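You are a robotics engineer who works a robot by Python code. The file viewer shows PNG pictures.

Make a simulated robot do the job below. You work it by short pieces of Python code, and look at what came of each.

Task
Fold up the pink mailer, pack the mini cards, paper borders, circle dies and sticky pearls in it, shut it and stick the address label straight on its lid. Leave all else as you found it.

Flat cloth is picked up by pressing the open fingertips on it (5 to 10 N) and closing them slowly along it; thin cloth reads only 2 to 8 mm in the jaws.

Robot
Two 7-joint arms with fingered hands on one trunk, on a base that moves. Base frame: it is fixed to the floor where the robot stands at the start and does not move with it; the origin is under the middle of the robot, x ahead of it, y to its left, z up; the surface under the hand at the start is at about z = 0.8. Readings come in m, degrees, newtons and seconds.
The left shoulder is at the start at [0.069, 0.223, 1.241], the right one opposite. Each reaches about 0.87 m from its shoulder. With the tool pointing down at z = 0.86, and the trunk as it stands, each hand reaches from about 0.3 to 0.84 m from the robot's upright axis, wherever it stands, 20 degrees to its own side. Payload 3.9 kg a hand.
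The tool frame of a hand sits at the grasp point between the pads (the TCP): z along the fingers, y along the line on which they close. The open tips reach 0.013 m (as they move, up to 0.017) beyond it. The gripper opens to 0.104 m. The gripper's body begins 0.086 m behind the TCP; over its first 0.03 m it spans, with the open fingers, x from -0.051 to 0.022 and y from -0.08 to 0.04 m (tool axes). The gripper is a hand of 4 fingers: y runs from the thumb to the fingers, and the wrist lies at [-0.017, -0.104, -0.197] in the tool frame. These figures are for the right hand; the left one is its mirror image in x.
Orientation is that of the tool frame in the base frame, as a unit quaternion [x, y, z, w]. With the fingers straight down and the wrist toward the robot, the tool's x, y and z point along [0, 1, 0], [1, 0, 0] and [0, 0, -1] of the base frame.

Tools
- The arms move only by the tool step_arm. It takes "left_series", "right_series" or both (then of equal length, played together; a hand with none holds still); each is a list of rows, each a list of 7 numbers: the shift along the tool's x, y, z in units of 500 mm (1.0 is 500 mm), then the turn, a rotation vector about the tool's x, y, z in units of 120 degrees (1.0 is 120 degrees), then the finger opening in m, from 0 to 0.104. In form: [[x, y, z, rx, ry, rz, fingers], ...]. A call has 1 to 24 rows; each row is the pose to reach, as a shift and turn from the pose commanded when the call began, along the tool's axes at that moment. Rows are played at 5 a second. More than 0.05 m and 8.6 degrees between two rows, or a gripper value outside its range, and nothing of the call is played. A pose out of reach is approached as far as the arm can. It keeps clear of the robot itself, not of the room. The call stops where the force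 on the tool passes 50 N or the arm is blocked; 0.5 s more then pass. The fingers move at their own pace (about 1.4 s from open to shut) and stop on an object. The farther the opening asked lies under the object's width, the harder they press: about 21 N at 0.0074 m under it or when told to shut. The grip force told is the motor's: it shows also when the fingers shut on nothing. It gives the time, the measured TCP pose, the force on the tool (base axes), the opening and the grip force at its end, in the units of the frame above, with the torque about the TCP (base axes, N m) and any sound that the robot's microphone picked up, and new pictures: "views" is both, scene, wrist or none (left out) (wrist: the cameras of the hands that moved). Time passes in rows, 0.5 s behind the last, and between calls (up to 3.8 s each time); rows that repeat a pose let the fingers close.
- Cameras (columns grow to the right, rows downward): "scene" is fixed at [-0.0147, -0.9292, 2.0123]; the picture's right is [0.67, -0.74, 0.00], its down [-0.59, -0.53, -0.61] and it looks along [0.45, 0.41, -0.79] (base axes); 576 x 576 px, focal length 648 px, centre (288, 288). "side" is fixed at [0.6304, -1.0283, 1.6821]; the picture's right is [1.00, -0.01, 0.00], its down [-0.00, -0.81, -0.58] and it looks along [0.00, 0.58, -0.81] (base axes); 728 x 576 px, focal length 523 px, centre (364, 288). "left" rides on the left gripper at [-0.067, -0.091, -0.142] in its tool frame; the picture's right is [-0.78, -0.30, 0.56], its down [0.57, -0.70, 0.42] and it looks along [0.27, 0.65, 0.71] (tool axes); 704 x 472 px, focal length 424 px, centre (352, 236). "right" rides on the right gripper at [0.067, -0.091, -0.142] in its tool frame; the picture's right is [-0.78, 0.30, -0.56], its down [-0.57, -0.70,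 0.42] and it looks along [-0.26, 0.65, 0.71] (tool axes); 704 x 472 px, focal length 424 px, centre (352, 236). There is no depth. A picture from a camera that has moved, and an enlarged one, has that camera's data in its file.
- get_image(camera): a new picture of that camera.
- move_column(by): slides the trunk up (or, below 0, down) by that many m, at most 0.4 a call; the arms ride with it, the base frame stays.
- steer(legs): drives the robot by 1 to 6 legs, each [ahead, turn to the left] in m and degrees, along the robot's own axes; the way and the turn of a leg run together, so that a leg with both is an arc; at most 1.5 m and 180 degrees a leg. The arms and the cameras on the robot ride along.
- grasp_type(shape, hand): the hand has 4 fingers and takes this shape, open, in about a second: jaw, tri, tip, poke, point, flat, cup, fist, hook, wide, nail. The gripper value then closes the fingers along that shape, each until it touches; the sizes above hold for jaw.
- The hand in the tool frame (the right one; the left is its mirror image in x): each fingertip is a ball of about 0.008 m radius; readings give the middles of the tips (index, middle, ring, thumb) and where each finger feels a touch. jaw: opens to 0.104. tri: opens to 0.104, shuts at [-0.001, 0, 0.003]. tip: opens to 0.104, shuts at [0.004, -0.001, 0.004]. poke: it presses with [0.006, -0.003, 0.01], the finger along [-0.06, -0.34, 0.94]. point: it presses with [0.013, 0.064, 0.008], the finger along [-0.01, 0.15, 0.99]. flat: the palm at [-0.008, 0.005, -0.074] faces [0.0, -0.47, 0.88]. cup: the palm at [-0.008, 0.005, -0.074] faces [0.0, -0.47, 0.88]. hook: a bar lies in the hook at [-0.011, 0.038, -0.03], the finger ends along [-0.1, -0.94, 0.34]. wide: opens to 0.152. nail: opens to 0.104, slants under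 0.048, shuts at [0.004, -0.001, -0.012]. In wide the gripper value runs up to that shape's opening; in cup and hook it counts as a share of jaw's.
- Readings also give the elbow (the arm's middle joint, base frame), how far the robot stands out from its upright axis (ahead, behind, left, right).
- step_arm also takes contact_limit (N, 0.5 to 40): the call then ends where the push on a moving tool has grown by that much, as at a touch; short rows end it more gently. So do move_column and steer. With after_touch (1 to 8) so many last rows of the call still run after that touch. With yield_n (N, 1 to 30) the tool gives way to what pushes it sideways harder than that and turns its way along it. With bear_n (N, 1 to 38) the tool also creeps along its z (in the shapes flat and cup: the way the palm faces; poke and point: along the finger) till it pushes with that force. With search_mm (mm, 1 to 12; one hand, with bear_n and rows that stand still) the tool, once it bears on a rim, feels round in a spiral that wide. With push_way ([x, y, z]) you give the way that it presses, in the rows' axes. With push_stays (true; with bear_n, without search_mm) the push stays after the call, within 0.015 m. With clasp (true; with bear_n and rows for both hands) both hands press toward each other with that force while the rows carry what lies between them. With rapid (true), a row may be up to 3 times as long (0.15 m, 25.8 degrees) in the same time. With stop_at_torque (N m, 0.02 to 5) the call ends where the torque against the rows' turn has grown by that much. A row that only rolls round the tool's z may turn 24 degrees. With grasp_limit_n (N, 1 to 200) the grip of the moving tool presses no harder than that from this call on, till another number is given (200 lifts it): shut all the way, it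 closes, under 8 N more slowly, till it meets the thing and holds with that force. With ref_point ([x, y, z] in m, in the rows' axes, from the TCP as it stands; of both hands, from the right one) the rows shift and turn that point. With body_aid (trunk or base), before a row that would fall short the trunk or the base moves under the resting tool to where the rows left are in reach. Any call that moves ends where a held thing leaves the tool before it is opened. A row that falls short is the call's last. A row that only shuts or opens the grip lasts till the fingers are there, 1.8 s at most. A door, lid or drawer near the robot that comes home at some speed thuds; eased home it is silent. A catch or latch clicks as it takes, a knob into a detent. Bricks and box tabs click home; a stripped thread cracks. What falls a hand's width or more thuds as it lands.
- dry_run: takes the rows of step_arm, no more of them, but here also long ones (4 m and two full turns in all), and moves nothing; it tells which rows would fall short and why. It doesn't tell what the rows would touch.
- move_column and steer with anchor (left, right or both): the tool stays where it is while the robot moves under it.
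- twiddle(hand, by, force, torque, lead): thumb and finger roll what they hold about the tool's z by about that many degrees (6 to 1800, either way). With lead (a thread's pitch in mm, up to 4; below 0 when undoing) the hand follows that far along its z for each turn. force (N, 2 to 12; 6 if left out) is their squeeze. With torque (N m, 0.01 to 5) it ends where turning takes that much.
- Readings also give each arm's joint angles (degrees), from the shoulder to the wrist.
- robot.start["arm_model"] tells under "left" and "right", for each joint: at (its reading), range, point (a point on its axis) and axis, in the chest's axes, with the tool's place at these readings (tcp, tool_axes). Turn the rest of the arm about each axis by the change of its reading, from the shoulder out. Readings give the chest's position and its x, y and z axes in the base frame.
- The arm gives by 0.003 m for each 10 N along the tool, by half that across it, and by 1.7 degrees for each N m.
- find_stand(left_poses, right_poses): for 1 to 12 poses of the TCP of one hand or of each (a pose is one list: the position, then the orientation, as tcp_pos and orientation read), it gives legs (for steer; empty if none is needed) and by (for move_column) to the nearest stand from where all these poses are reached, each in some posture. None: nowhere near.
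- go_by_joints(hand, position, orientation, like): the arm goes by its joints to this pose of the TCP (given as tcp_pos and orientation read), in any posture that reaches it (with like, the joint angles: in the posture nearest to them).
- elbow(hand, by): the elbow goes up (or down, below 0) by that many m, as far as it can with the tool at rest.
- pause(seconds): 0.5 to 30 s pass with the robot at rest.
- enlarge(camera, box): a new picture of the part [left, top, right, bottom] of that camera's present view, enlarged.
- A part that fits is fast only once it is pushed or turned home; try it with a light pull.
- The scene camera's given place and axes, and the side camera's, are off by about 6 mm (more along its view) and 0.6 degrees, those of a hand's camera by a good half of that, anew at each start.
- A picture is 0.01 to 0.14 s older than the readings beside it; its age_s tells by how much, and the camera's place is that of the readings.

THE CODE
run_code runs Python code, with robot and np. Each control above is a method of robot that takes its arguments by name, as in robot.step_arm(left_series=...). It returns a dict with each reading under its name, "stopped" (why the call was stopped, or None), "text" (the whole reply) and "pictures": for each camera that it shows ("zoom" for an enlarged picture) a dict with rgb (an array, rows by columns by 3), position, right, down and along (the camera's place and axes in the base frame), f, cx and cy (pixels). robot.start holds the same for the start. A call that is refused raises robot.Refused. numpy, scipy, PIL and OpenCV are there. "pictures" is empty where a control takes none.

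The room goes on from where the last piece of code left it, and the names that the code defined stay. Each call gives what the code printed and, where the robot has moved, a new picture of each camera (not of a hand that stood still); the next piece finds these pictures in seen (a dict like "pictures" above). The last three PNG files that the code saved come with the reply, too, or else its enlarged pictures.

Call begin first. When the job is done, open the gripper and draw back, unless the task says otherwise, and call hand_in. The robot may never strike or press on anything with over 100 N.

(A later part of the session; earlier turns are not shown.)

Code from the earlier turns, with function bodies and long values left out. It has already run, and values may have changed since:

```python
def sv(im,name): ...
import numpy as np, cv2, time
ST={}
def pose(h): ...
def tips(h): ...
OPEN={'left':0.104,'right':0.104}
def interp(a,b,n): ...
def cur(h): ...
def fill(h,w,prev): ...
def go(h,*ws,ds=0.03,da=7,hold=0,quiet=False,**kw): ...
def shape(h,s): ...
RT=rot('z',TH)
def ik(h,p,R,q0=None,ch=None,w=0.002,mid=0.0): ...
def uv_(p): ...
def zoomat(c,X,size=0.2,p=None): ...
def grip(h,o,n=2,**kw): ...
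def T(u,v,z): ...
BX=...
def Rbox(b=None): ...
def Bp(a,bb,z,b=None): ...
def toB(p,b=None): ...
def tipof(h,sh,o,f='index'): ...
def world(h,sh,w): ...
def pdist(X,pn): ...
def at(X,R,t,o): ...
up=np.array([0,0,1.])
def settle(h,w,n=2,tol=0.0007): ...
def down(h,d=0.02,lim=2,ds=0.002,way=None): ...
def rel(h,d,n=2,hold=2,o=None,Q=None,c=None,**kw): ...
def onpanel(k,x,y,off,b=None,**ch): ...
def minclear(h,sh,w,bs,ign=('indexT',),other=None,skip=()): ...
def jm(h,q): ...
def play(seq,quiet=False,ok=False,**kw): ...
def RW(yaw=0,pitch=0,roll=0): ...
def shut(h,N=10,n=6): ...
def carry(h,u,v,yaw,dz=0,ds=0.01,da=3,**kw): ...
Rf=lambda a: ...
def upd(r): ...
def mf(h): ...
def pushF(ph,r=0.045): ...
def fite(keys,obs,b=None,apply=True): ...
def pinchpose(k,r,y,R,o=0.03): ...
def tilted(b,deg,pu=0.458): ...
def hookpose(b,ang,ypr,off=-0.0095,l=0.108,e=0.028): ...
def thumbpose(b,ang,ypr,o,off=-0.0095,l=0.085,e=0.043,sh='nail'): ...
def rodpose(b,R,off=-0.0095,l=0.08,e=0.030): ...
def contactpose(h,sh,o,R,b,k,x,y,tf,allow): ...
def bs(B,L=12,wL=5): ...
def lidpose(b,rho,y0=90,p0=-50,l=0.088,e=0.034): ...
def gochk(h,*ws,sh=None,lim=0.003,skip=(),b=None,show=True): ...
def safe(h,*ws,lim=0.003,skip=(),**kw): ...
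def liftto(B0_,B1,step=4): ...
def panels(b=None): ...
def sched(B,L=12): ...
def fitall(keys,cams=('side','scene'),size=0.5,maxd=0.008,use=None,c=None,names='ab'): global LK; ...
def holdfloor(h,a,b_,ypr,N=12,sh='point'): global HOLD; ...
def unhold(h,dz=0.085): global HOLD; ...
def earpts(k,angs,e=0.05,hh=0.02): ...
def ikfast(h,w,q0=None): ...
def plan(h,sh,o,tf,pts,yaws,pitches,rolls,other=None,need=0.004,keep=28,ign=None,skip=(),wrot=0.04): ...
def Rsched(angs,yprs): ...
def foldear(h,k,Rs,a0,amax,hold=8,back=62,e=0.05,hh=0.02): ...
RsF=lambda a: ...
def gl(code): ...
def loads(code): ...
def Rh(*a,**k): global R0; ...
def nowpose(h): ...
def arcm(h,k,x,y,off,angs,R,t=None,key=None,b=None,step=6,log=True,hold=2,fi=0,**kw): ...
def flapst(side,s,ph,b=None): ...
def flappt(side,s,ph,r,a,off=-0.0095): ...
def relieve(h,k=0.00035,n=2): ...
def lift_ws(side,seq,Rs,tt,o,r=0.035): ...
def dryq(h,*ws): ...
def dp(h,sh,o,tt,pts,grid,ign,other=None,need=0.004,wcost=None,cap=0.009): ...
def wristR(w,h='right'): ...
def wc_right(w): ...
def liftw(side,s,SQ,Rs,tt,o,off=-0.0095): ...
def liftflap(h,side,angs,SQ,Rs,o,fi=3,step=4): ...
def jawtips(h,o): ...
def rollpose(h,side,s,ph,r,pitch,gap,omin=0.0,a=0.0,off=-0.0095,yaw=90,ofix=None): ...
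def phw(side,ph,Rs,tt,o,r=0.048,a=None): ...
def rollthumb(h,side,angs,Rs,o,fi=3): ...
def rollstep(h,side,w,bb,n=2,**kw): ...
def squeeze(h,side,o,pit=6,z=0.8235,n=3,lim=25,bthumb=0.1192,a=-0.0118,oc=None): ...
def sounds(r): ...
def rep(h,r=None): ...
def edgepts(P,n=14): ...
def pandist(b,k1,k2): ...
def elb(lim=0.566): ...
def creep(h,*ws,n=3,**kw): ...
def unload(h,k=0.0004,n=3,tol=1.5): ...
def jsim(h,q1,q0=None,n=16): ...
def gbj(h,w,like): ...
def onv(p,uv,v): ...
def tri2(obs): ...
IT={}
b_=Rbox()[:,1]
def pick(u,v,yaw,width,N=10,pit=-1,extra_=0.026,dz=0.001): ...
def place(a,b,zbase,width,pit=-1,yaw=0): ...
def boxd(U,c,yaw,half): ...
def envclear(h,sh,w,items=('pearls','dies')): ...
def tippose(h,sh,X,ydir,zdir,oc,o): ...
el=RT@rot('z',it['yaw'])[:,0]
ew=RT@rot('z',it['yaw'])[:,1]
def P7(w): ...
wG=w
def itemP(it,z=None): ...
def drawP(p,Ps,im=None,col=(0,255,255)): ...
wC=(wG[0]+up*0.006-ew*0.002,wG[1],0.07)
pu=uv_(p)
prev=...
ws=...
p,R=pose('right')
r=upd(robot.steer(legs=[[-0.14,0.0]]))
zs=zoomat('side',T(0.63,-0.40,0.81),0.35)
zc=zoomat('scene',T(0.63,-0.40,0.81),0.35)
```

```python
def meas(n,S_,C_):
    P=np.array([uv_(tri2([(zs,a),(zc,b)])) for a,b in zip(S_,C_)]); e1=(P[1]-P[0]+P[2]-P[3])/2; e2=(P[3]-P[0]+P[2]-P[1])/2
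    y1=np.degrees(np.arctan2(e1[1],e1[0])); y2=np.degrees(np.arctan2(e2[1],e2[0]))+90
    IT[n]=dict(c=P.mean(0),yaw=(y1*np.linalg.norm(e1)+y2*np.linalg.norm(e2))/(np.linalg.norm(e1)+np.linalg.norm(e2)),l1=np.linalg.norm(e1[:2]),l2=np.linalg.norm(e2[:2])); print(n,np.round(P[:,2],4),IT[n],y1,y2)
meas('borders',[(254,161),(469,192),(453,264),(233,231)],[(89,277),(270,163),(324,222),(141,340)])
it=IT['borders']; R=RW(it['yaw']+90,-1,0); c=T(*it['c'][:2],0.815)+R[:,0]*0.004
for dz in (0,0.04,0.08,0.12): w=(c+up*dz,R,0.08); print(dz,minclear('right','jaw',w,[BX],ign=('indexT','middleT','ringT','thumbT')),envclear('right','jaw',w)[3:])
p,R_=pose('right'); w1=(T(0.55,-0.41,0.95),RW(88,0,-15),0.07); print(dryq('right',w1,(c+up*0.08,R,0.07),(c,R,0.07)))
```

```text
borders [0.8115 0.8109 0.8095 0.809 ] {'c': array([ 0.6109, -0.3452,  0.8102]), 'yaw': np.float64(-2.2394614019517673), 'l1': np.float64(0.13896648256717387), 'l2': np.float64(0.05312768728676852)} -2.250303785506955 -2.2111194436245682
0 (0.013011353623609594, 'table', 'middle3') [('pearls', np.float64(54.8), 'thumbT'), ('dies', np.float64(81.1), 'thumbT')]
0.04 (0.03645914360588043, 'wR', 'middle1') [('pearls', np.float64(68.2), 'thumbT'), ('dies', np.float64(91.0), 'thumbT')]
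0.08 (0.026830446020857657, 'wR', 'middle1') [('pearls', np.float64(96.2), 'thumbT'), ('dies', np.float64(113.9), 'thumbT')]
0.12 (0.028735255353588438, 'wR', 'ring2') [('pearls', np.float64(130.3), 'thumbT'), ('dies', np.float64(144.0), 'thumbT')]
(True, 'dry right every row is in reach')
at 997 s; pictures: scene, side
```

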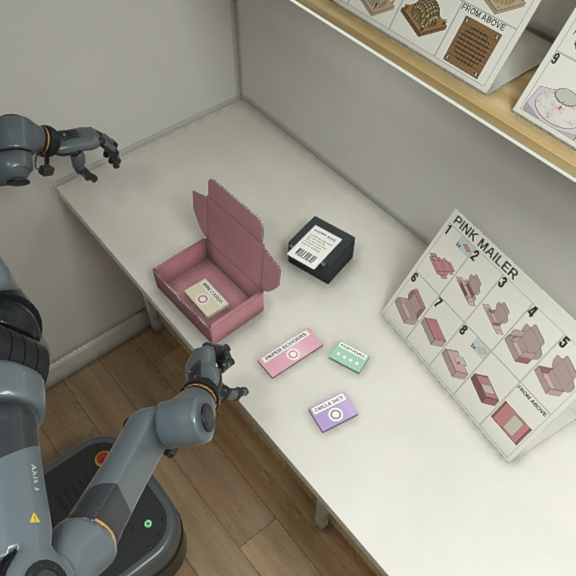

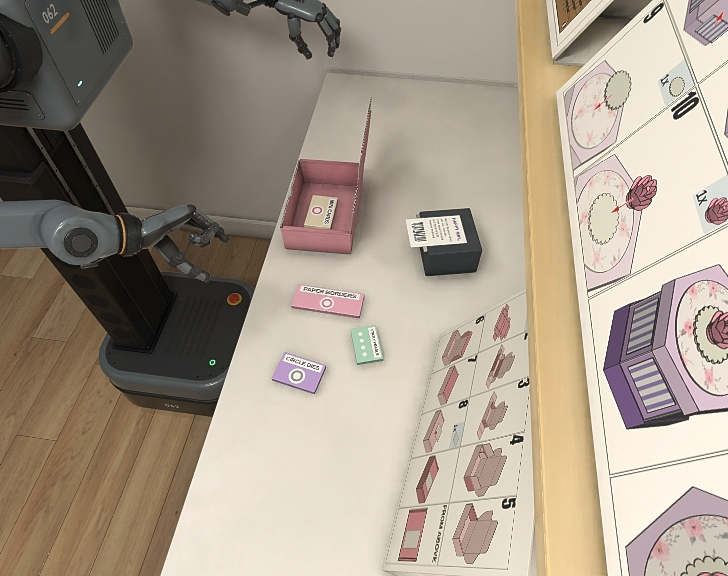

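```python
safe('right',w1,lim=0.01); shape('right','tri')
def pick(u,v,yaw,width,N=10,pit=0.5,extra_=0.024,dz=0.0003,xo=0.001):
    h='right'; R=RW(yaw,pit,0); o=width+extra_; c=T(u,v,0.8)+R[:,0]*xo+R[:,1]*0.002; c[2]=0.825
    safe(h,(c+up*0.07,R,o),lim=0.005); go(h,(c,R,o),hold=1,quiet=True); settle(h,(c,R,o))
    r=down(h,0.02,2); p,_=pose(h); print('touch z',p[2],'tips z',tips(h)[:,2])
    rel(h,up*dz,n=1,hold=1); r=shut(h,N)
    r=rel(h,up*0.03,n=4,hold=4); print('held',mf(h),ST[h+'_opening'],ST.get(h+'_touch'))
pick(it['c'][0],it['c'][1],it['yaw']+90,0.054)
zs=zoomat('side',T(0.61,-0.35,0.84),0.25); sv(zs['rgb'],'a.png')
```

```text
path clearance right 136.0 ('table', 'indexT')
path clearance right 24.4 ('wR', 'middle1')
   | right hand out of reach, approached as far as the arm can: row 1 (row 1: joint 1, 2 at its end (1 is at the shoulder); short by 0.012 m and 2.0 degrees)
Traceback (most recent call last):
  File "code172", line 8, in <module>
    pick(it['c'][0],it['c'][1],it['yaw']+90,0.054)
    ~~~~^^^^^^^^^^^^^^^^^^^^^^^^^^^^^^^^^^^^^^^^^^
  File "code172", line 4, in pick
    safe(h,(c+up*0.07,R,o),lim=0.005); go(h,(c,R,o),hold=1,quiet=True); settle(h,(c,R,o))
    ~~~~^^^^^^^^^^^^^^^^^^^^^^^^^^^^^
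  File "code62", line 13, in safe
    gochk(h,*ws,lim=lim,skip=skip); kw.setdefault('quiet',True); return go(h,*ws,**kw)
                                                                        ~~^^^^^^^^^^^^
  File "code44", line 11, in play
    if not ok and not(('contact_limit' in kw or 'stop_at_torque' in kw) and 'changed by as much' in r['text']): raise Stop(str(r['stopped']))
                                                                                                                ^^^^^^^^^^^^^^^^^^^^^^^^^^^^^
Stop: None
at 1000 s; pictures: scene, right, left, side
```

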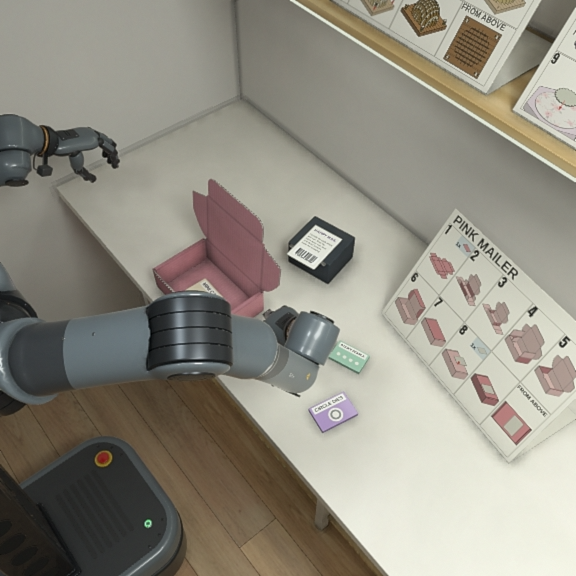

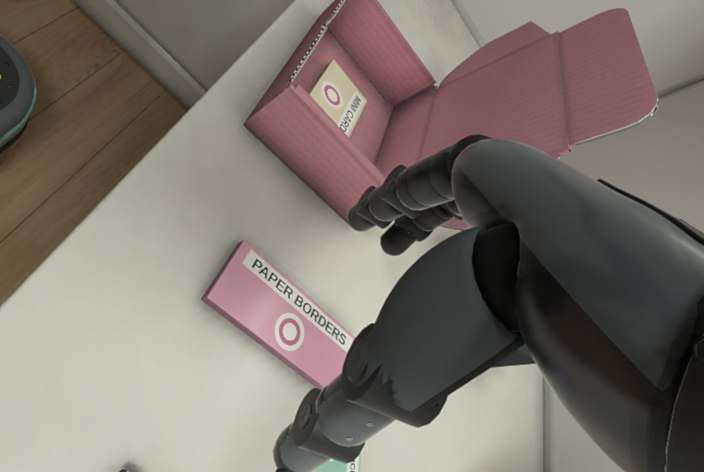

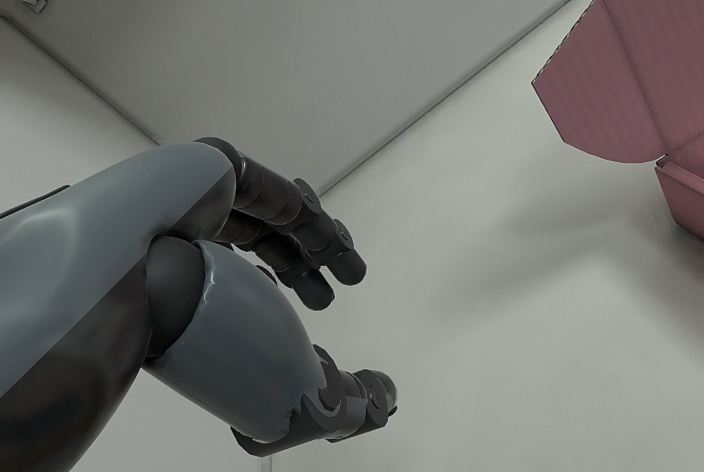

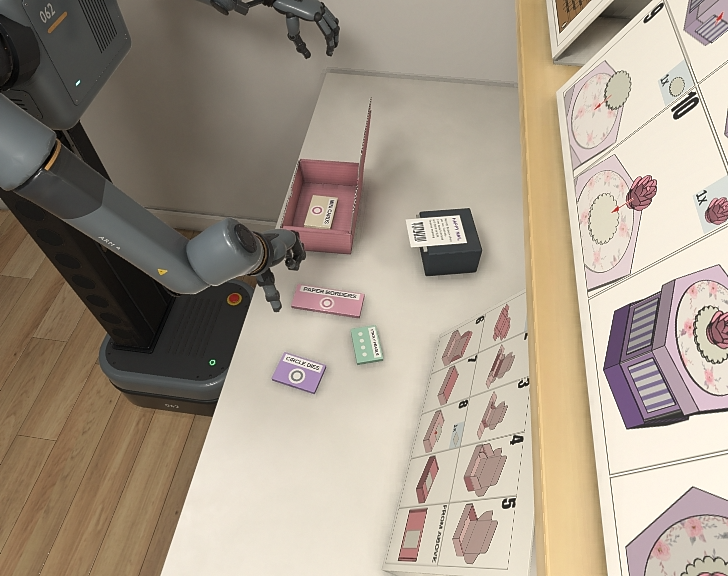

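```python
q0=np.array(ST['right_joint angles']); print(q0,uv_(ST['right_elbow']),uv_(pose('right')[0]),OPEN,ST['right_opening'])
p,R=pose('right')
for qq in ([20,50,-30,90,60,-60,-50],[50,60,-90,90,0,20,50],[0,100,-30,90,30,30,0]):
    q,e1,e2,pp=ik('right',p,R,q0=np.array(qq,float)); print(np.round(q),round(e1,4),round(e2,1),np.round(uv_(pp[3]),2)); jsim('right',q)
```

```text
[-65.9 147.5  18.2 102.8  30.3  32.3  27.2] [ 0.2931 -0.5454  1.4031] [ 0.5542 -0.4008  0.9442] {'left': np.float64(0.04), 'right': np.float64(0.078)} 0.0974
[  6.  58. -11. 115.  86. -71. -65.] 0.0 0.0 [ 0.18 -0.6   1.12]
clear (0.10809324866943681, 'wR', 'middle2') tcp range [ 0.55 -0.69  0.94] [ 0.64 -0.4   1.06]
[  67.   89. -102.  100.  -31.   35.   69.] 0.0 0.0 [ 0.25 -0.62  1.32]
clear (0.10809324866943681, 'wR', 'middle2') tcp range [ 0.54 -0.61  0.94] [ 0.57 -0.4   1.05]
[ 40.  86. -68.  97. -48.  43.  80.] 0.0 0.0 [ 0.23 -0.63  1.27]
clear (0.10809324866943681, 'wR', 'middle2') tcp range [ 0.54 -0.57  0.94] [ 0.57 -0.4   1.04]
at 1000 s; pictures: none, as the robot has not moved
```

```python
q1,_,_,_=ik('right',p,R,q0=np.array([20,50,-30,90,60,-60,-50.]))
gbj('right',(p,R),q1)
def creepR(*ws,n=3,qmax=84):
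    for w in ws:
        prev=cur('right'); w=fill('right',w,prev)
        for x in interp(prev,w,n):
            go('right',x,quiet=True); print(np.round(ST['right_joint angles']))
            if ST['right_joint angles'][1]>qmax:
                r=upd(robot.elbow(hand='right',by=-0.08)); print(' elbow down',np.round(ST['right_joint angles']))
Rg=RW(it['yaw']+90,0.5,0); c=T(*it['c'][:2],0.8)+Rg[:,0]*0.001+Rg[:,1]*0.002; c[2]=0.825
creepR((c+up*0.05,Rg,0.078),n=4)
```

```text
[] [  7.  58. -11. 114.  86. -71. -65.]
[ 13.  55. -16. 109.  85. -72. -64.]
[ 18.  52. -21. 102.  84. -74. -63.]
[ 23.  47. -25.  95.  84. -75. -64.]
[ 28.  44. -27.  88.  84. -77. -64.]
at 1007 s; pictures: scene, right, side
```

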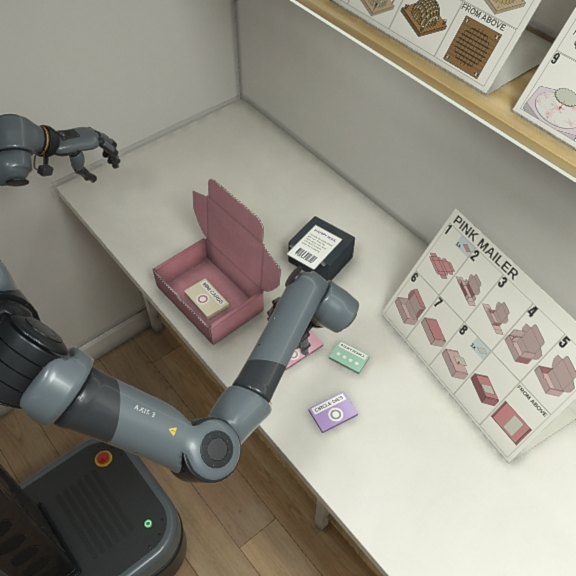

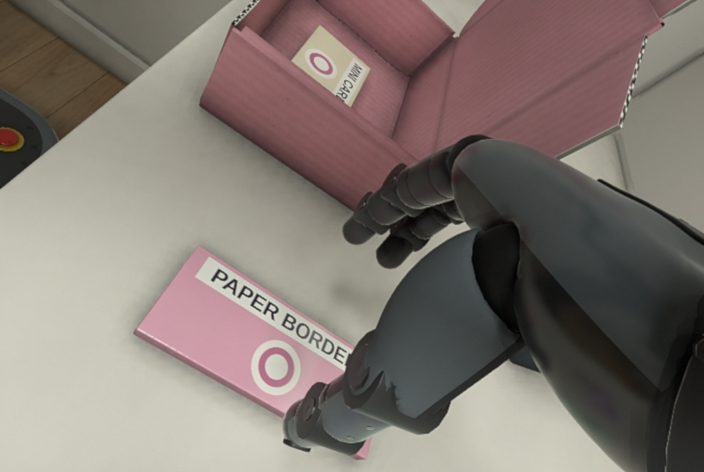

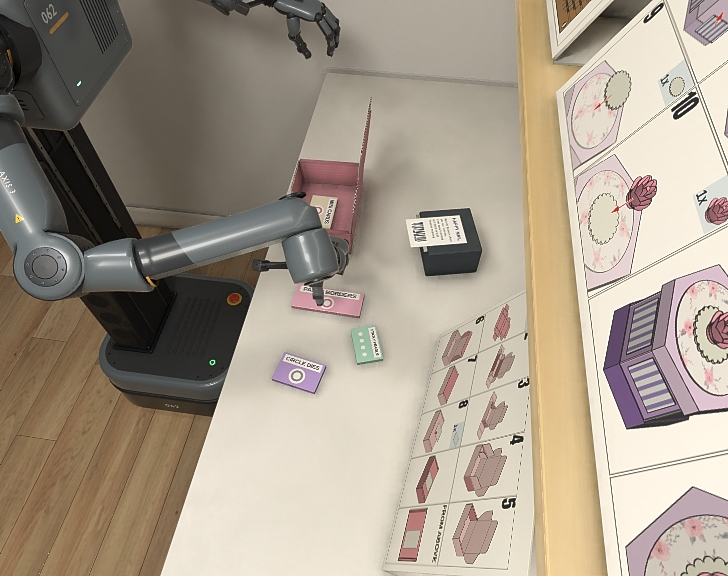

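```python
def pick(u,v,yaw,width,N=10,pit=0.5,extra_=0.024,dz=0.0003,xo=0.001,hi=0.05):
    h='right'; R=RW(yaw,pit,0); o=width+extra_; c=T(u,v,0.8)+R[:,0]*xo+R[:,1]*0.002; c[2]=0.825
    safe(h,(c+up*hi,R,o),lim=0.005); go(h,(c,R,o),hold=1,quiet=True); settle(h,(c,R,o))
    r=down(h,0.02,2); p,_=pose(h); print('touch z',p[2],'tips z',tips(h)[:,2])
    rel(h,up*dz,n=1,hold=1); r=shut(h,N)
    r=rel(h,up*0.025,n=4,hold=4); print('held',mf(h),ST[h+'_opening'],ST.get(h+'_touch'))
pick(it['c'][0],it['c'][1],it['yaw']+90,0.054)
zs=zoomat('side',T(0.61,-0.35,0.84),0.25); sv(zs['rgb'],'a.png')
```

```text
path clearance right 26.9 ('wR', 'middle1')
   | right_touch: [-, -, -, [0.0038, -0.0407, 0.0136]] | stopped in row 9 (right hand): the force on the tool changed by as much as was asked; the commanded pose now lies on the row's line, as far along as the tool got
right p [ 0.5543 -0.4298  0.8128] F [-1.0, -1.5, 2.8] T [-0.15, -0.01, 0.01] op 0.065 gf 9.9 elb [0.2061, -0.5504, 1.0812]
touch z 0.8128 tips z [0.8079 0.8091 0.8718 0.8079]
   | left_mean force: [-0.13, 0.22, 0.15] | right_mean force: [-0.23, -0.32, 1.3] | right_touch: [[0.0106, 0.0267, 0.0038], [-0.0111, 0.0263, 0.004], -, [-0.0004, -0.0314, 0.005]]
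right p [ 0.554  -0.4288  0.8143] F [0.0, -0.2, 2.4] T [-0.04, 0.01, -0.03] op 0.049 gf 9.5 elb [0.2061, -0.5504, 1.0812]
held [ 0.4  -0.12 -0.39] 0.0486 [[0.0098, 0.0258, 0.0036], [-0.0104, 0.0261, 0.0041], None, [0.0005, -0.0287, 0.0027]]
at 1017 s; pictures: scene, right, side, a.png
```

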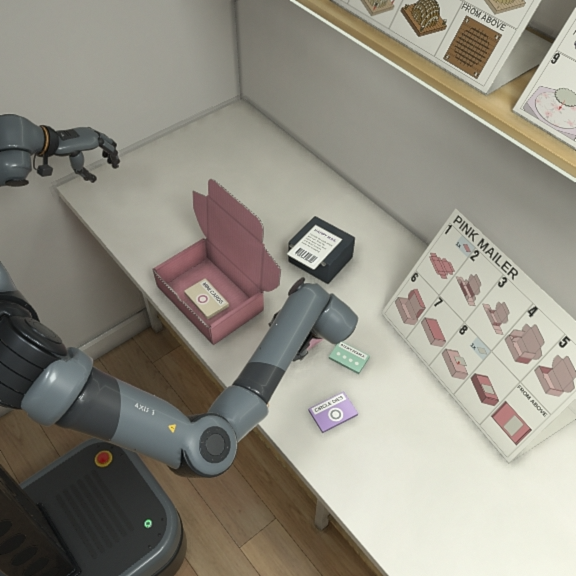

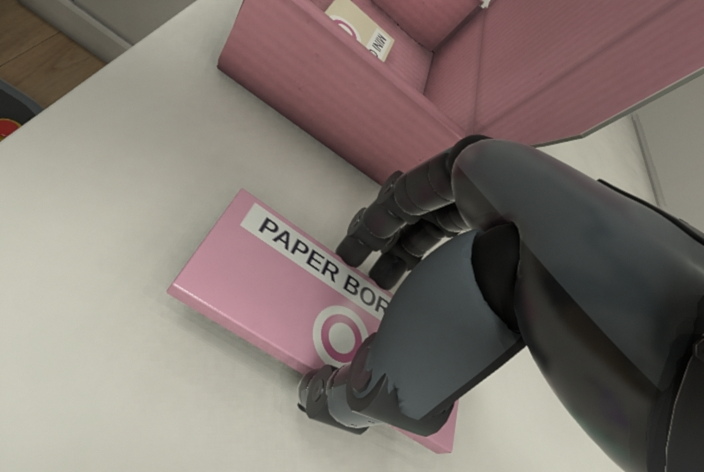

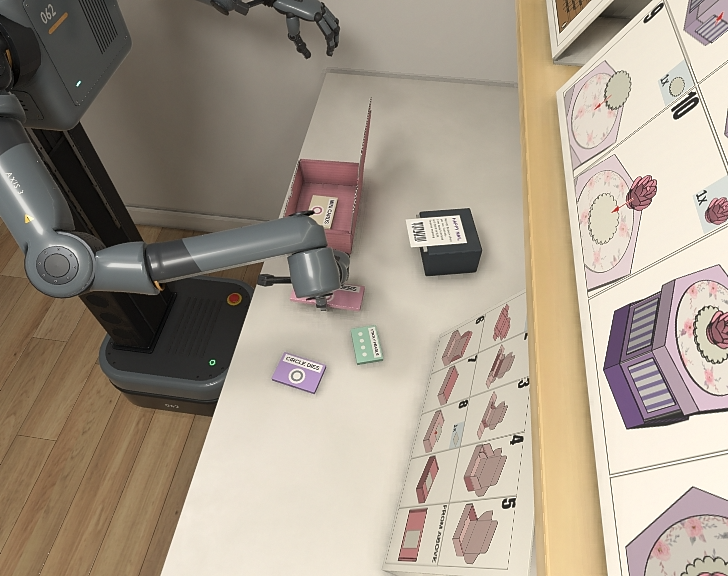

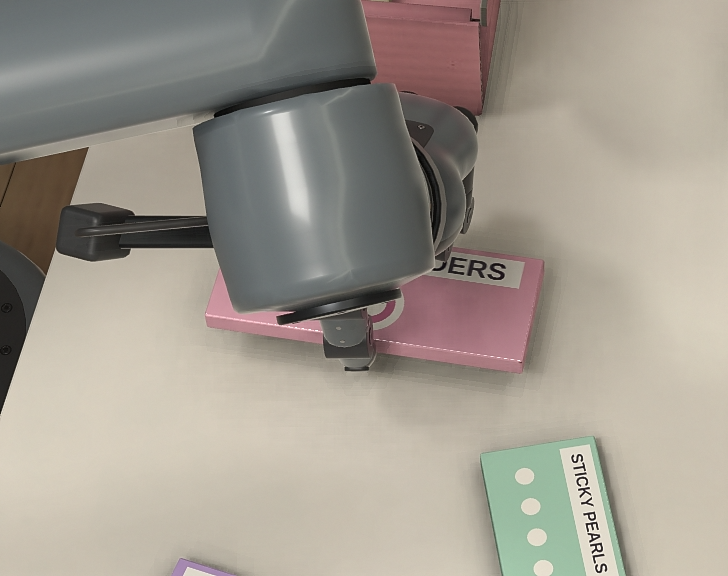

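```python
creepR((T(0.585,-0.37,0.85),RW(60,0.5,0)),(T(0.57,-0.37,0.86),RW(30,0.5,0)),(T(0.555,-0.37,0.88),RW(2,0.5,0)),n=2)
print(ST['right_opening'],ST.get('right_touch'))
place(-0.006,-0.003,0.8024+0.012,0.054,pit=0.5)
p,R=pose('right'); go('right',(p-b_*0.2+up*0.02,R),(T(0.56,-0.45,0.93),RW(25,0,0)),quiet=True,hold=1)
fitall(['u','v','yaw','L'],cams=('side','scene'),size=0.4,names='ab',maxd=0.004)
```

```text
[ 19.  44. -26.  92.  78. -67. -54.]
[ 12.  47. -23. 101.  70. -61. -38.]
[  5.  46. -22. 108.  55. -57. -19.]
[ -0.  41. -21. 113.  37. -57.   1.]
[ -4.  36. -20. 117.  22. -62.  16.]
[ -5.  30. -20. 119.   9. -68.  29.]
0.0486 [[0.0095, 0.0261, 0.0045], [-0.0112, 0.0267, 0.0041], None, [0.0004, -0.0292, 0.0031]]
path clearance right 15.7 ('L', 'middle1')
   | right_touch: [[0.0097, 0.0262, 0.0042], [-0.0109, 0.0255, 0.0045], -, [-0.0006, -0.0288, 0.0027]] | stopped in row 9 (right hand): the force on the tool changed by as much as was asked; the commanded pose now lies on the row's line, as far along as the tool got
right p [ 0.5324 -0.1863  0.8278] F [-0.6, 0.0, 1.2] T [0.01, 0.01, 0.03] op 0.0486 gf 10.5 elb [0.1633, -0.4209, 1.0032]
down at [-0.0071  0.0022  0.8278]
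0.0679 None []
[]
{'u': 0.5613, 'v': -0.1092, 'yaw': 1.8363, 'L': -3.6689} n 353 med 0.49
at 1038 s; pictures: scene, right, side, a.png, b.png
```

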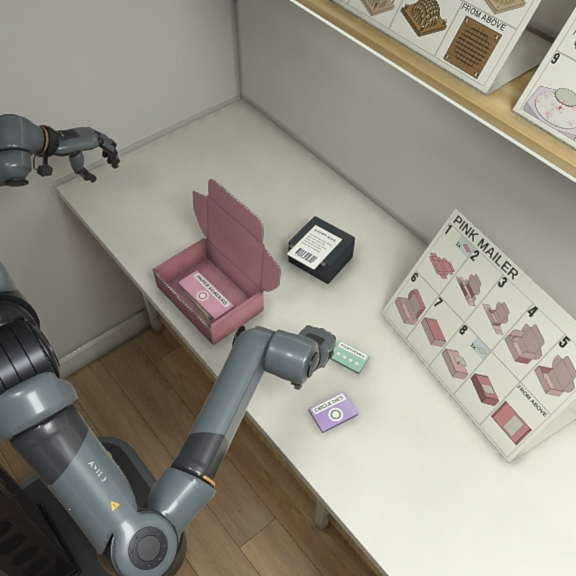

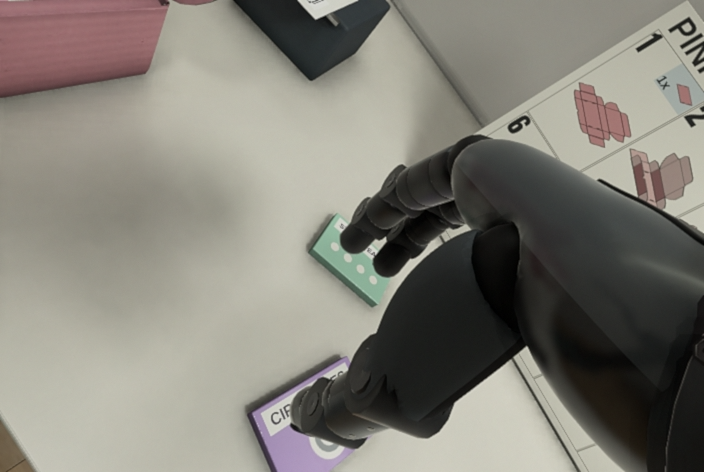

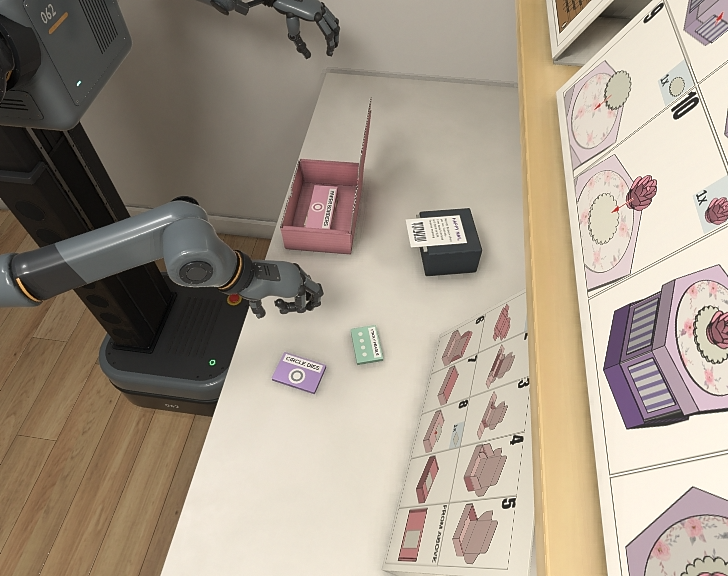

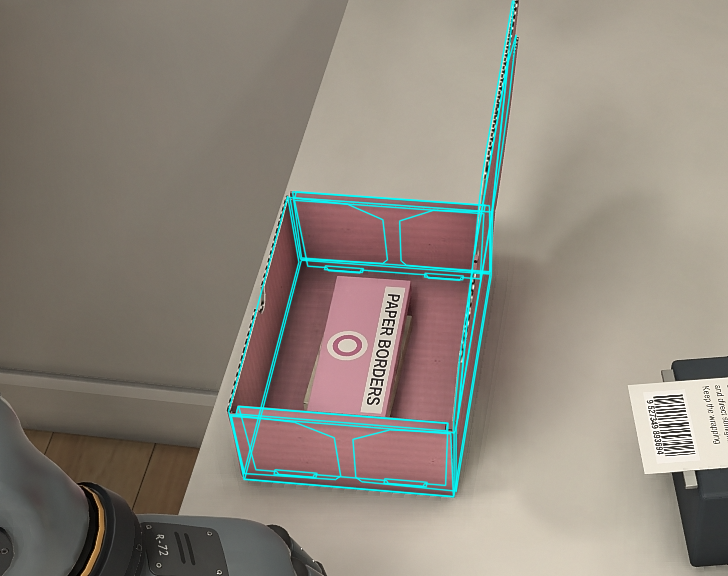

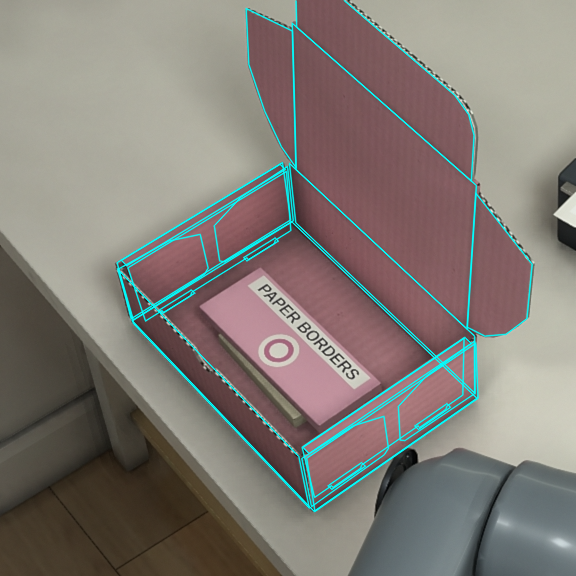

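```python
it=IT['dies']; Rg=RW(it['yaw']+90,0.5,0); c=T(*it['c'][:2],0.8)+Rg[:,0]*0.001+Rg[:,1]*0.002; c[2]=0.825
print(envclear('right','tri',(c-up*0.01,Rg,0.081),items=('pearls',)))
creepR((T(0.58,-0.49,0.885),RW(45,0,0),0.081),(c+up*0.045,Rg,0.081),n=3,qmax=78)
pick(it['c'][0],it['c'][1],it['yaw']+90,0.057,hi=0.04)
```

```text
[('board', np.float64(187.8), 'middleT'), ('disp', np.float64(242.5), 'middle1'), ('table', np.float64(8.4), 'middle3'), ('pearls', np.float64(62.5), 'middle2')]
[ -3.  56.  -8. 115.  59. -58.  -8.]
[ -0.  56.  -9. 109.  68. -57. -21.]
[  3.  56. -11. 102.  75. -59. -34.]
[  8.  56. -12.  95.  84. -65. -49.]
[ 14.  55. -13.  87.  90. -72. -64.]
[ 19.  54. -15.  80.  92. -79. -76.]
path clearance right 53.7 ('table', 'middleT')
   | stopped in row 8 (right hand): the force on the tool changed by as much as was asked; the commanded pose now lies on the row's line, as far along as the tool got
right p [ 0.5073 -0.5872  0.8124] F [-0.2, -0.5, 0.9] T [0.0, -0.04, -0.01] op 0.0827 gf 0.1 elb [0.1613, -0.5889, 1.1027]
touch z 0.8124 tips z [0.8089 0.8089 0.8661 0.8091]
   | left_mean force: [-0.02, -0.02, -0.06] | right_mean force: [0.19, 0.03, -0.14] | right_touch: [[0.0092, 0.0264, 0.0038], [-0.0112, 0.0271, 0.0039], -, [-0.0003, -0.031, 0.0028]]
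right p [ 0.5053 -0.588   0.8133] F [-1.0, 1.5, -0.4] T [0.02, 0.0, 0.0] op 0.0515 gf 9.7 elb [0.1623, -0.5907, 1.1044]
held [ 0.12 -0.21 -0.24] 0.0515 [[0.0097, 0.0264, 0.0042], [-0.0105, 0.027, 0.0045], None, [-0.0006, -0.0314, 0.0031]]
at 1053 s; pictures: scene, right, side
```

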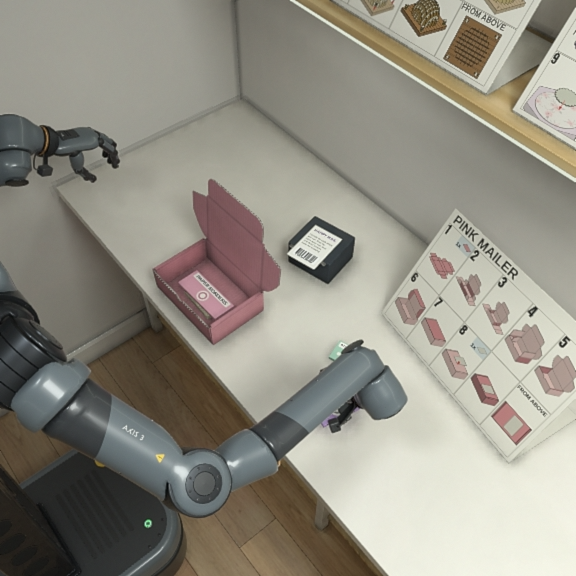

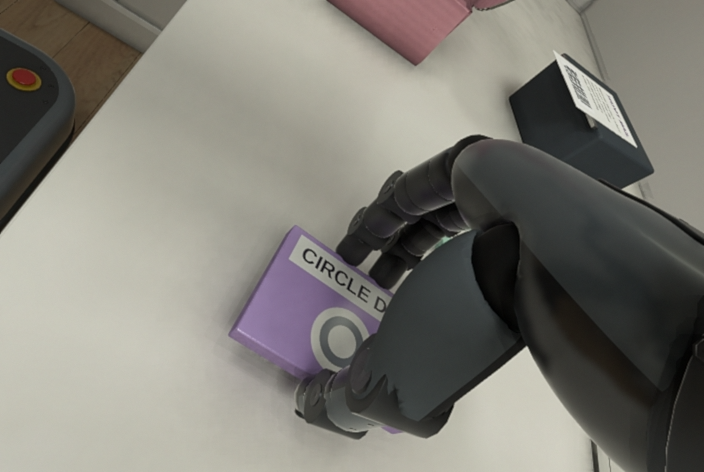

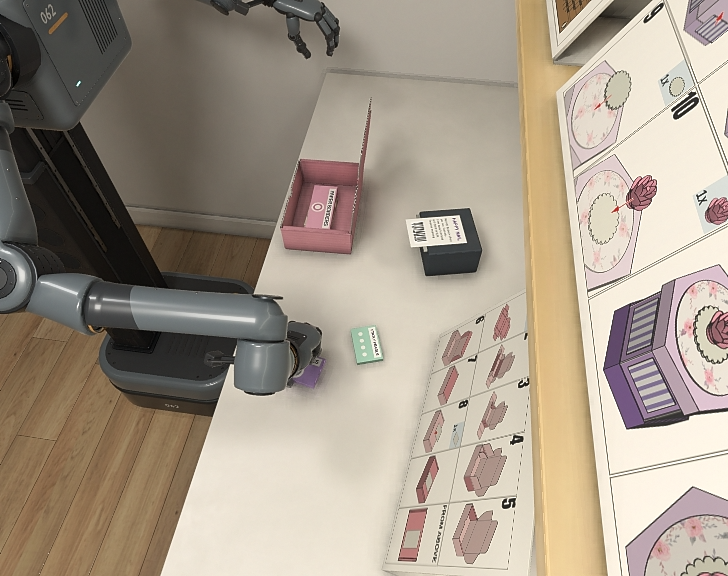

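```python
creepR((T(0.58,-0.48,0.85),RW(50,0.5,0)),(T(0.57,-0.43,0.86),RW(25,0.5,0)),(T(0.555,-0.38,0.88),RW(2,0.5,0)),n=2)
print(ST['right_opening'],ST.get('right_touch'))
place(-0.006,-0.003,0.8232,0.057,pit=0.5)
p,R=pose('right'); go('right',(p-b_*0.2+up*0.01,R),(T(0.60,-0.42,0.93),RW(15,0,0)),quiet=True,hold=1)
it=IT['pearls']; Rg=RW(it['yaw'],0.5,0); c=T(*it['c'][:2],0.815)
print([envclear('right','tri',(c+up*dz,Rg,0.073),items=())[:2] for dz in (0,0.05)])
fitall([],cams=('side','scene'),size=0.4,names='ab')
```

```text
[ 12.  52. -14.  87.  86. -68. -62.]
[  5.  52. -13.  97.  76. -59. -42.]
[  0.  51. -14. 106.  61. -54. -20.]
[ -4.  45. -15. 112.  42. -54.  -0.]
[ -5.  39. -16. 116.  26. -60.  15.]
[ -6.  31. -20. 119.  10. -67.  30.]
0.0517 [[0.0091, 0.0273, 0.0042], [-0.0109, 0.0266, 0.004], None, [-0.0005, -0.0314, 0.0035]]
path clearance right 15.7 ('F', 'thumb2')
   | right_touch: [[0.01, 0.0278, 0.0036], [-0.0111, 0.0273, 0.0038], -, [0.0005, -0.0308, 0.0027]] | stopped in row 7 (right hand): the force on the tool changed by as much as was asked; the commanded pose now lies on the row's line, as far along as the tool got
right p [ 0.5348 -0.1904  0.8389] F [0.2, 0.1, 0.8] T [0.03, 0.0, 0.01] op 0.0517 gf 9.9 elb [0.1715, -0.4262, 1.0091]
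down at [-0.0045 -0.0014  0.8389]
0.0695 None []
[]
[[('board', np.float64(71.0), 'middle2'), ('disp', np.float64(143.1), 'index2')], [('board', np.float64(99.1), 'middle2'), ('disp', np.float64(143.1), 'index2')]]
at 1072 s; pictures: scene, right, side, a.png, b.png
```

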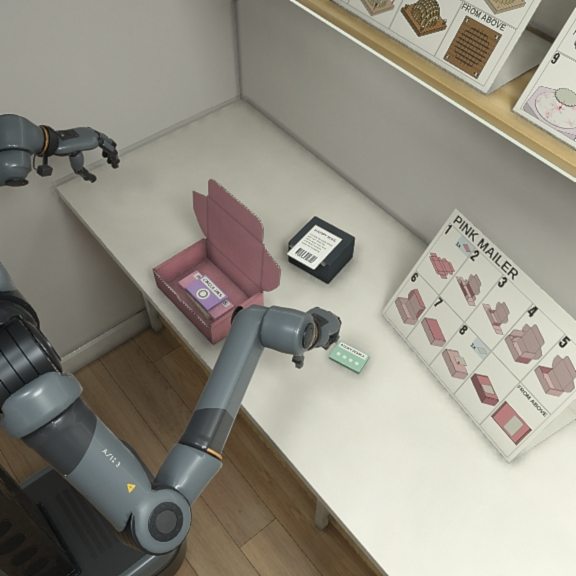

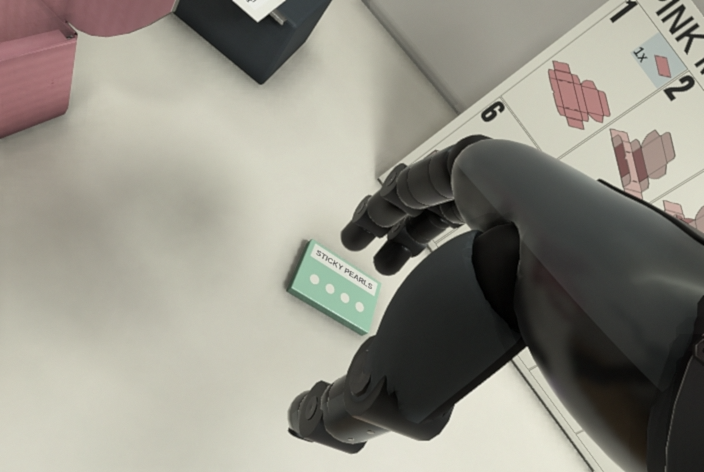

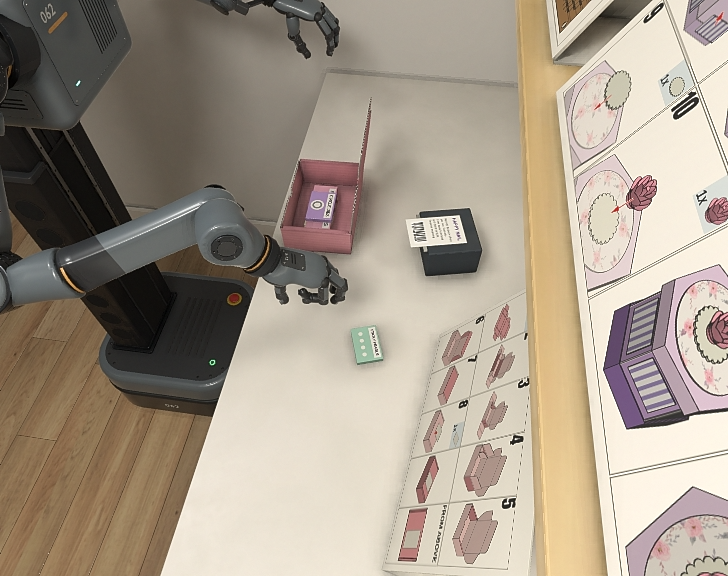

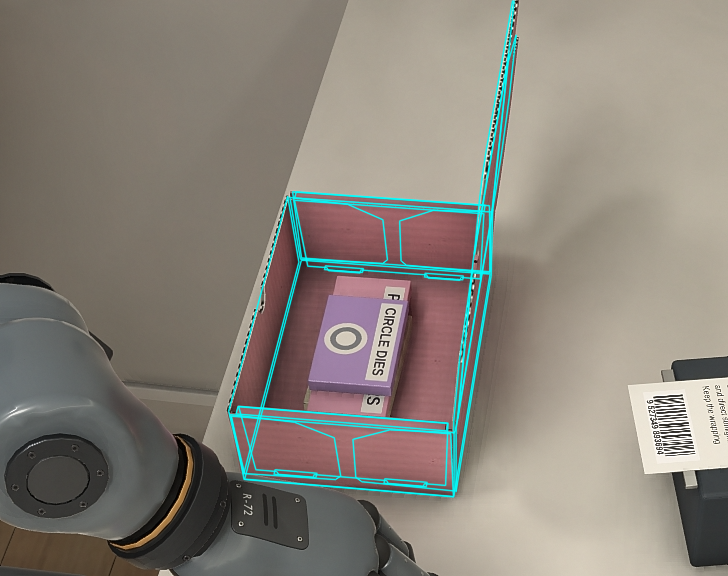

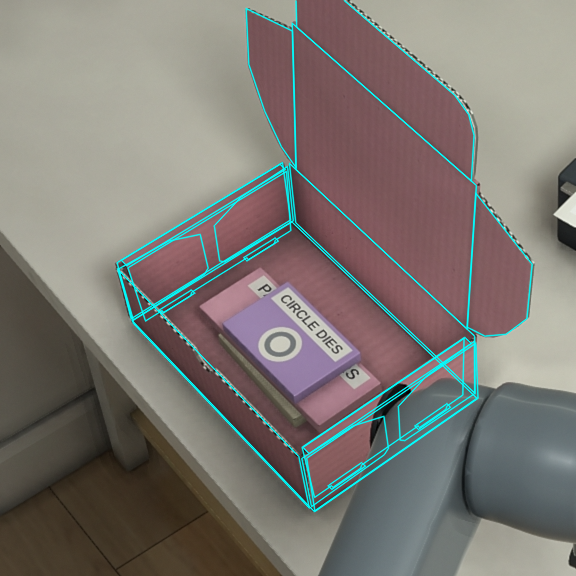

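```python
pick(it['c'][0],it['c'][1],it['yaw'],0.049,hi=0.04)
assert ST['right_opening']>0.04
go('right',(T(0.62,-0.41,0.87),RW(10,0.5,0)),(T(0.555,-0.38,0.89),RW(2,0.5,0)),quiet=True,ds=0.02)
place(-0.006,-0.003,0.8335,0.049,pit=0.5)
p,R=pose('right'); go('right',(p-b_*0.2+up*0.01,R),(T(0.53,-0.42,0.95),RW(15,10,0)),quiet=True,hold=1)
fitall(['u','v','yaw','L','wL','wR','T'],cams=('side','scene'),size=0.4,names='ab',maxd=0.004)
```

```text
path clearance right 53.6 ('table', 'middleT')
   | right_touch: [-, [-0.0108, 0.0436, 0.0133], -, -] | stopped in row 8 (right hand): the force on the tool changed by as much as was asked; the commanded pose now lies on the row's line, as far along as the tool got
right p [ 0.6351 -0.528   0.8125] F [-0.1, -0.2, -0.6] T [0.0, -0.01, 0.0] op 0.0719 gf 0.1 elb [0.187, -0.5353, 1.064]
touch z 0.8125 tips z [0.81   0.8085 0.867  0.8092]
   | left_mean force: [-0.04, 0.13, -0.15] | right_mean force: [-0.37, -0.15, 0.99] | right_touch: [[0.0088, 0.0229, 0.0035], [-0.0107, 0.0233, 0.004], -, [-0.0002, -0.0279, 0.0041]]
right p [ 0.6334 -0.5303  0.8135] F [0.7, 0.7, 2.0] T [-0.02, 0.05, -0.03] op 0.0432 gf 9.6 elb [0.1865, -0.5415, 1.0653]
held [-0.08 -0.31 -0.55] 0.0432 [[0.009, 0.0236, 0.0036], [-0.0112, 0.0228, 0.0039], None, [0.0002, -0.0261, 0.0028]]
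path clearance right 18.5 ('L', 'middle1')
   | right_touch: [[0.0101, 0.0224, 0.0042], [-0.0108, 0.0223, 0.0041], -, [0.0002, -0.0262, 0.003]] | stopped in row 9 (right hand): the force on the tool changed by as much as was asked; the commanded pose now lies on the row's line, as far along as the tool got
right p [ 0.532  -0.1887  0.8474] F [0.5, -0.1, -0.2] T [0.0, -0.01, 0.0] op 0.0436 gf 10.1 elb [0.166, -0.4219, 1.0065]
down at [-0.0075 -0.      0.8474]
0.0615 None []
[]
{'u': 0.5613, 'v': -0.1092, 'yaw': 1.7977, 'L': -3.7175, 'wL': -0.1378, 'wR': 0.0852, 'T': 0.1984} n 357 med 0.45
at 1099 s; pictures: scene, right, side, a.png, b.png
```

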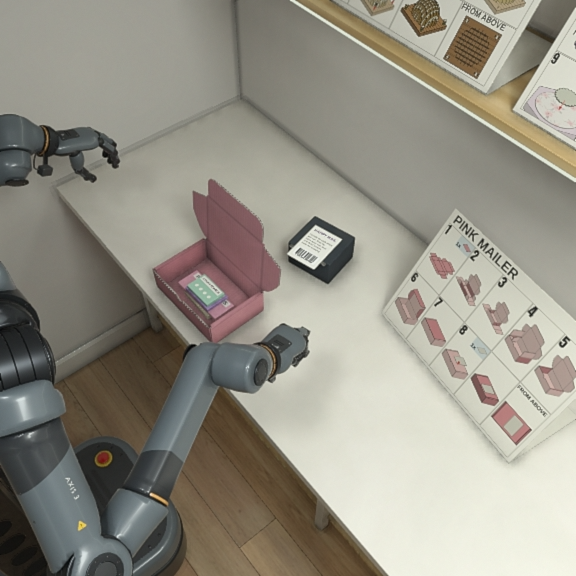

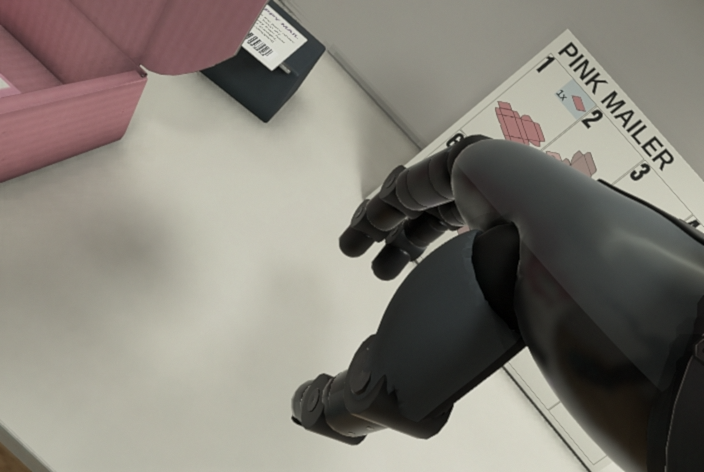

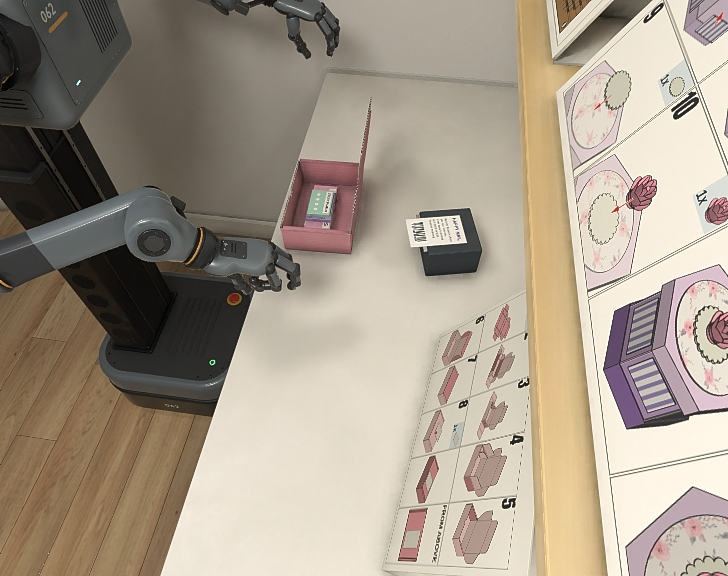

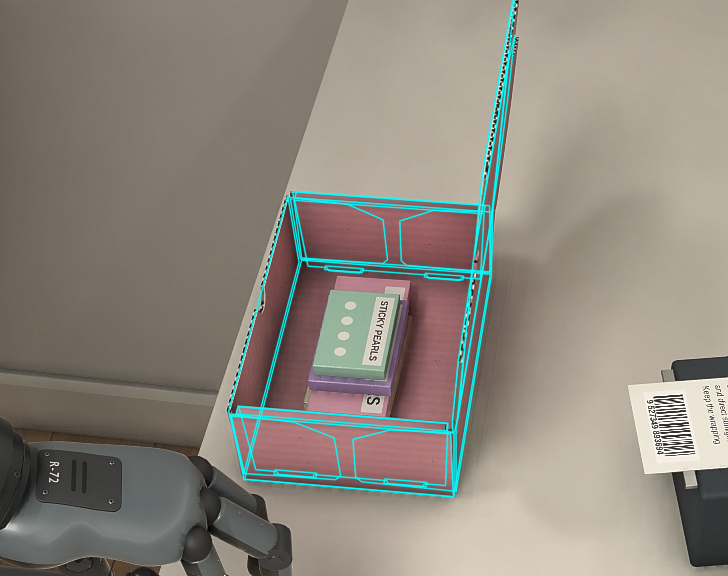

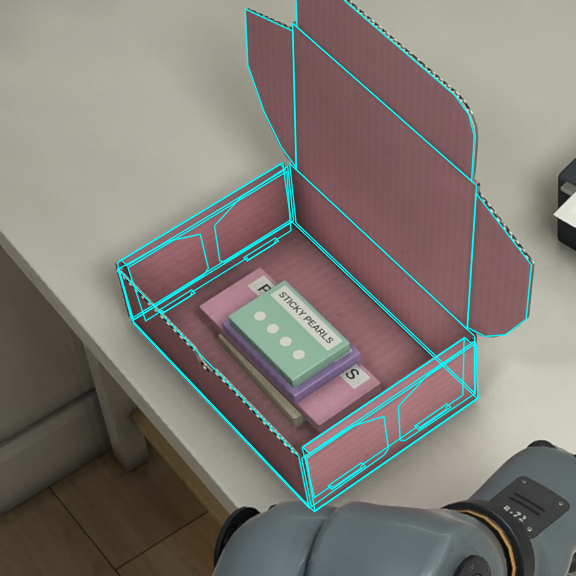

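```python
a_=Rbox()[:,0]; b_=Rbox()[:,1]
shape('right','poke'); tR_=np.array(ST['right_fingertips'][0]); print(tR_)
pn=panels()['wR']; print(toB(pn['o']),Rbox().T@pn['d'],Rbox().T@pn['w'],Rbox().T@pn['n'])
def wingpts(k,angs,x=0.041,y=0.085,off=-0.0095): return [onpanel(k,x,y,off,**{k:a}) for a in angs]
wH=at(Bp(-0.012,0.0,0.851),Rh(-15,-10,-20),tipof('left','point',0.104),0.104); OH=[('left','point',wH)]
print(minclear('left','point',wH,[BX]),minclear('left','point',wH,[dict(BX,wL=100,wR=125)]))
grid=[(y,p,r) for y in range(-10,91,15) for p in range(-10,61,15) for r in range(-10,71,15)]
G=dp('right','poke',0.104,tR_,wingpts('wR',(0,25,55,90,122)),grid,('indexT',),other=OH,wcost=wc_right,need=0.003)
for g,(X,bb) in zip(G,wingpts('wR',(0,25,55,90,122))): w=at(X,Rh(*g),tR_,0.104); print(np.round(wristR(w),3),envclear('right','poke',w,items=())[:2])
```

```text
[ 0.0066 -0.0064  0.0009]
[ 0.0749 -0.097   0.8673] [-0.0015 -1.      0.0001] [ 0.0909 -0.      0.9959] [-0.9959  0.0015  0.0909]
(0.016518320726723167, 'F', 'middle2') (0.016518320726723167, 'F', 'middle2')
((80, 50, 65), 7.5, ('wR', 'thumb2'))
((65, 50, 65), 10.5, ('wR', 'thumb2'))
((50, 50, 65), 12.2, ('wR', 'index3'))
((35, 50, 65), 9.9, ('wR', 'index3'))
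((20, 50, 65), 7.5, ('wR', 'index3'))
[ 0.684 -0.465  0.952] [('board', np.float64(161.0), 'wrist'), ('disp', np.float64(69.7), 'ring1')]
[ 0.608 -0.465  0.953] [('board', np.float64(195.3), 'ring1'), ('disp', np.float64(93.3), 'ring1')]
[ 0.532 -0.441  0.955] [('board', np.float64(226.0), 'ring1'), ('disp', np.float64(119.7), 'ring1')]
[ 0.468 -0.39   0.957] [('board', np.float64(260.0), 'ring1'), ('disp', np.float64(141.1), 'ring1')]
[ 0.427 -0.325  0.956] [('board', np.float64(284.6), 'ring1'), ('disp', np.float64(150.4), 'ring1')]
at 1101 s; pictures: scene, right, side
```

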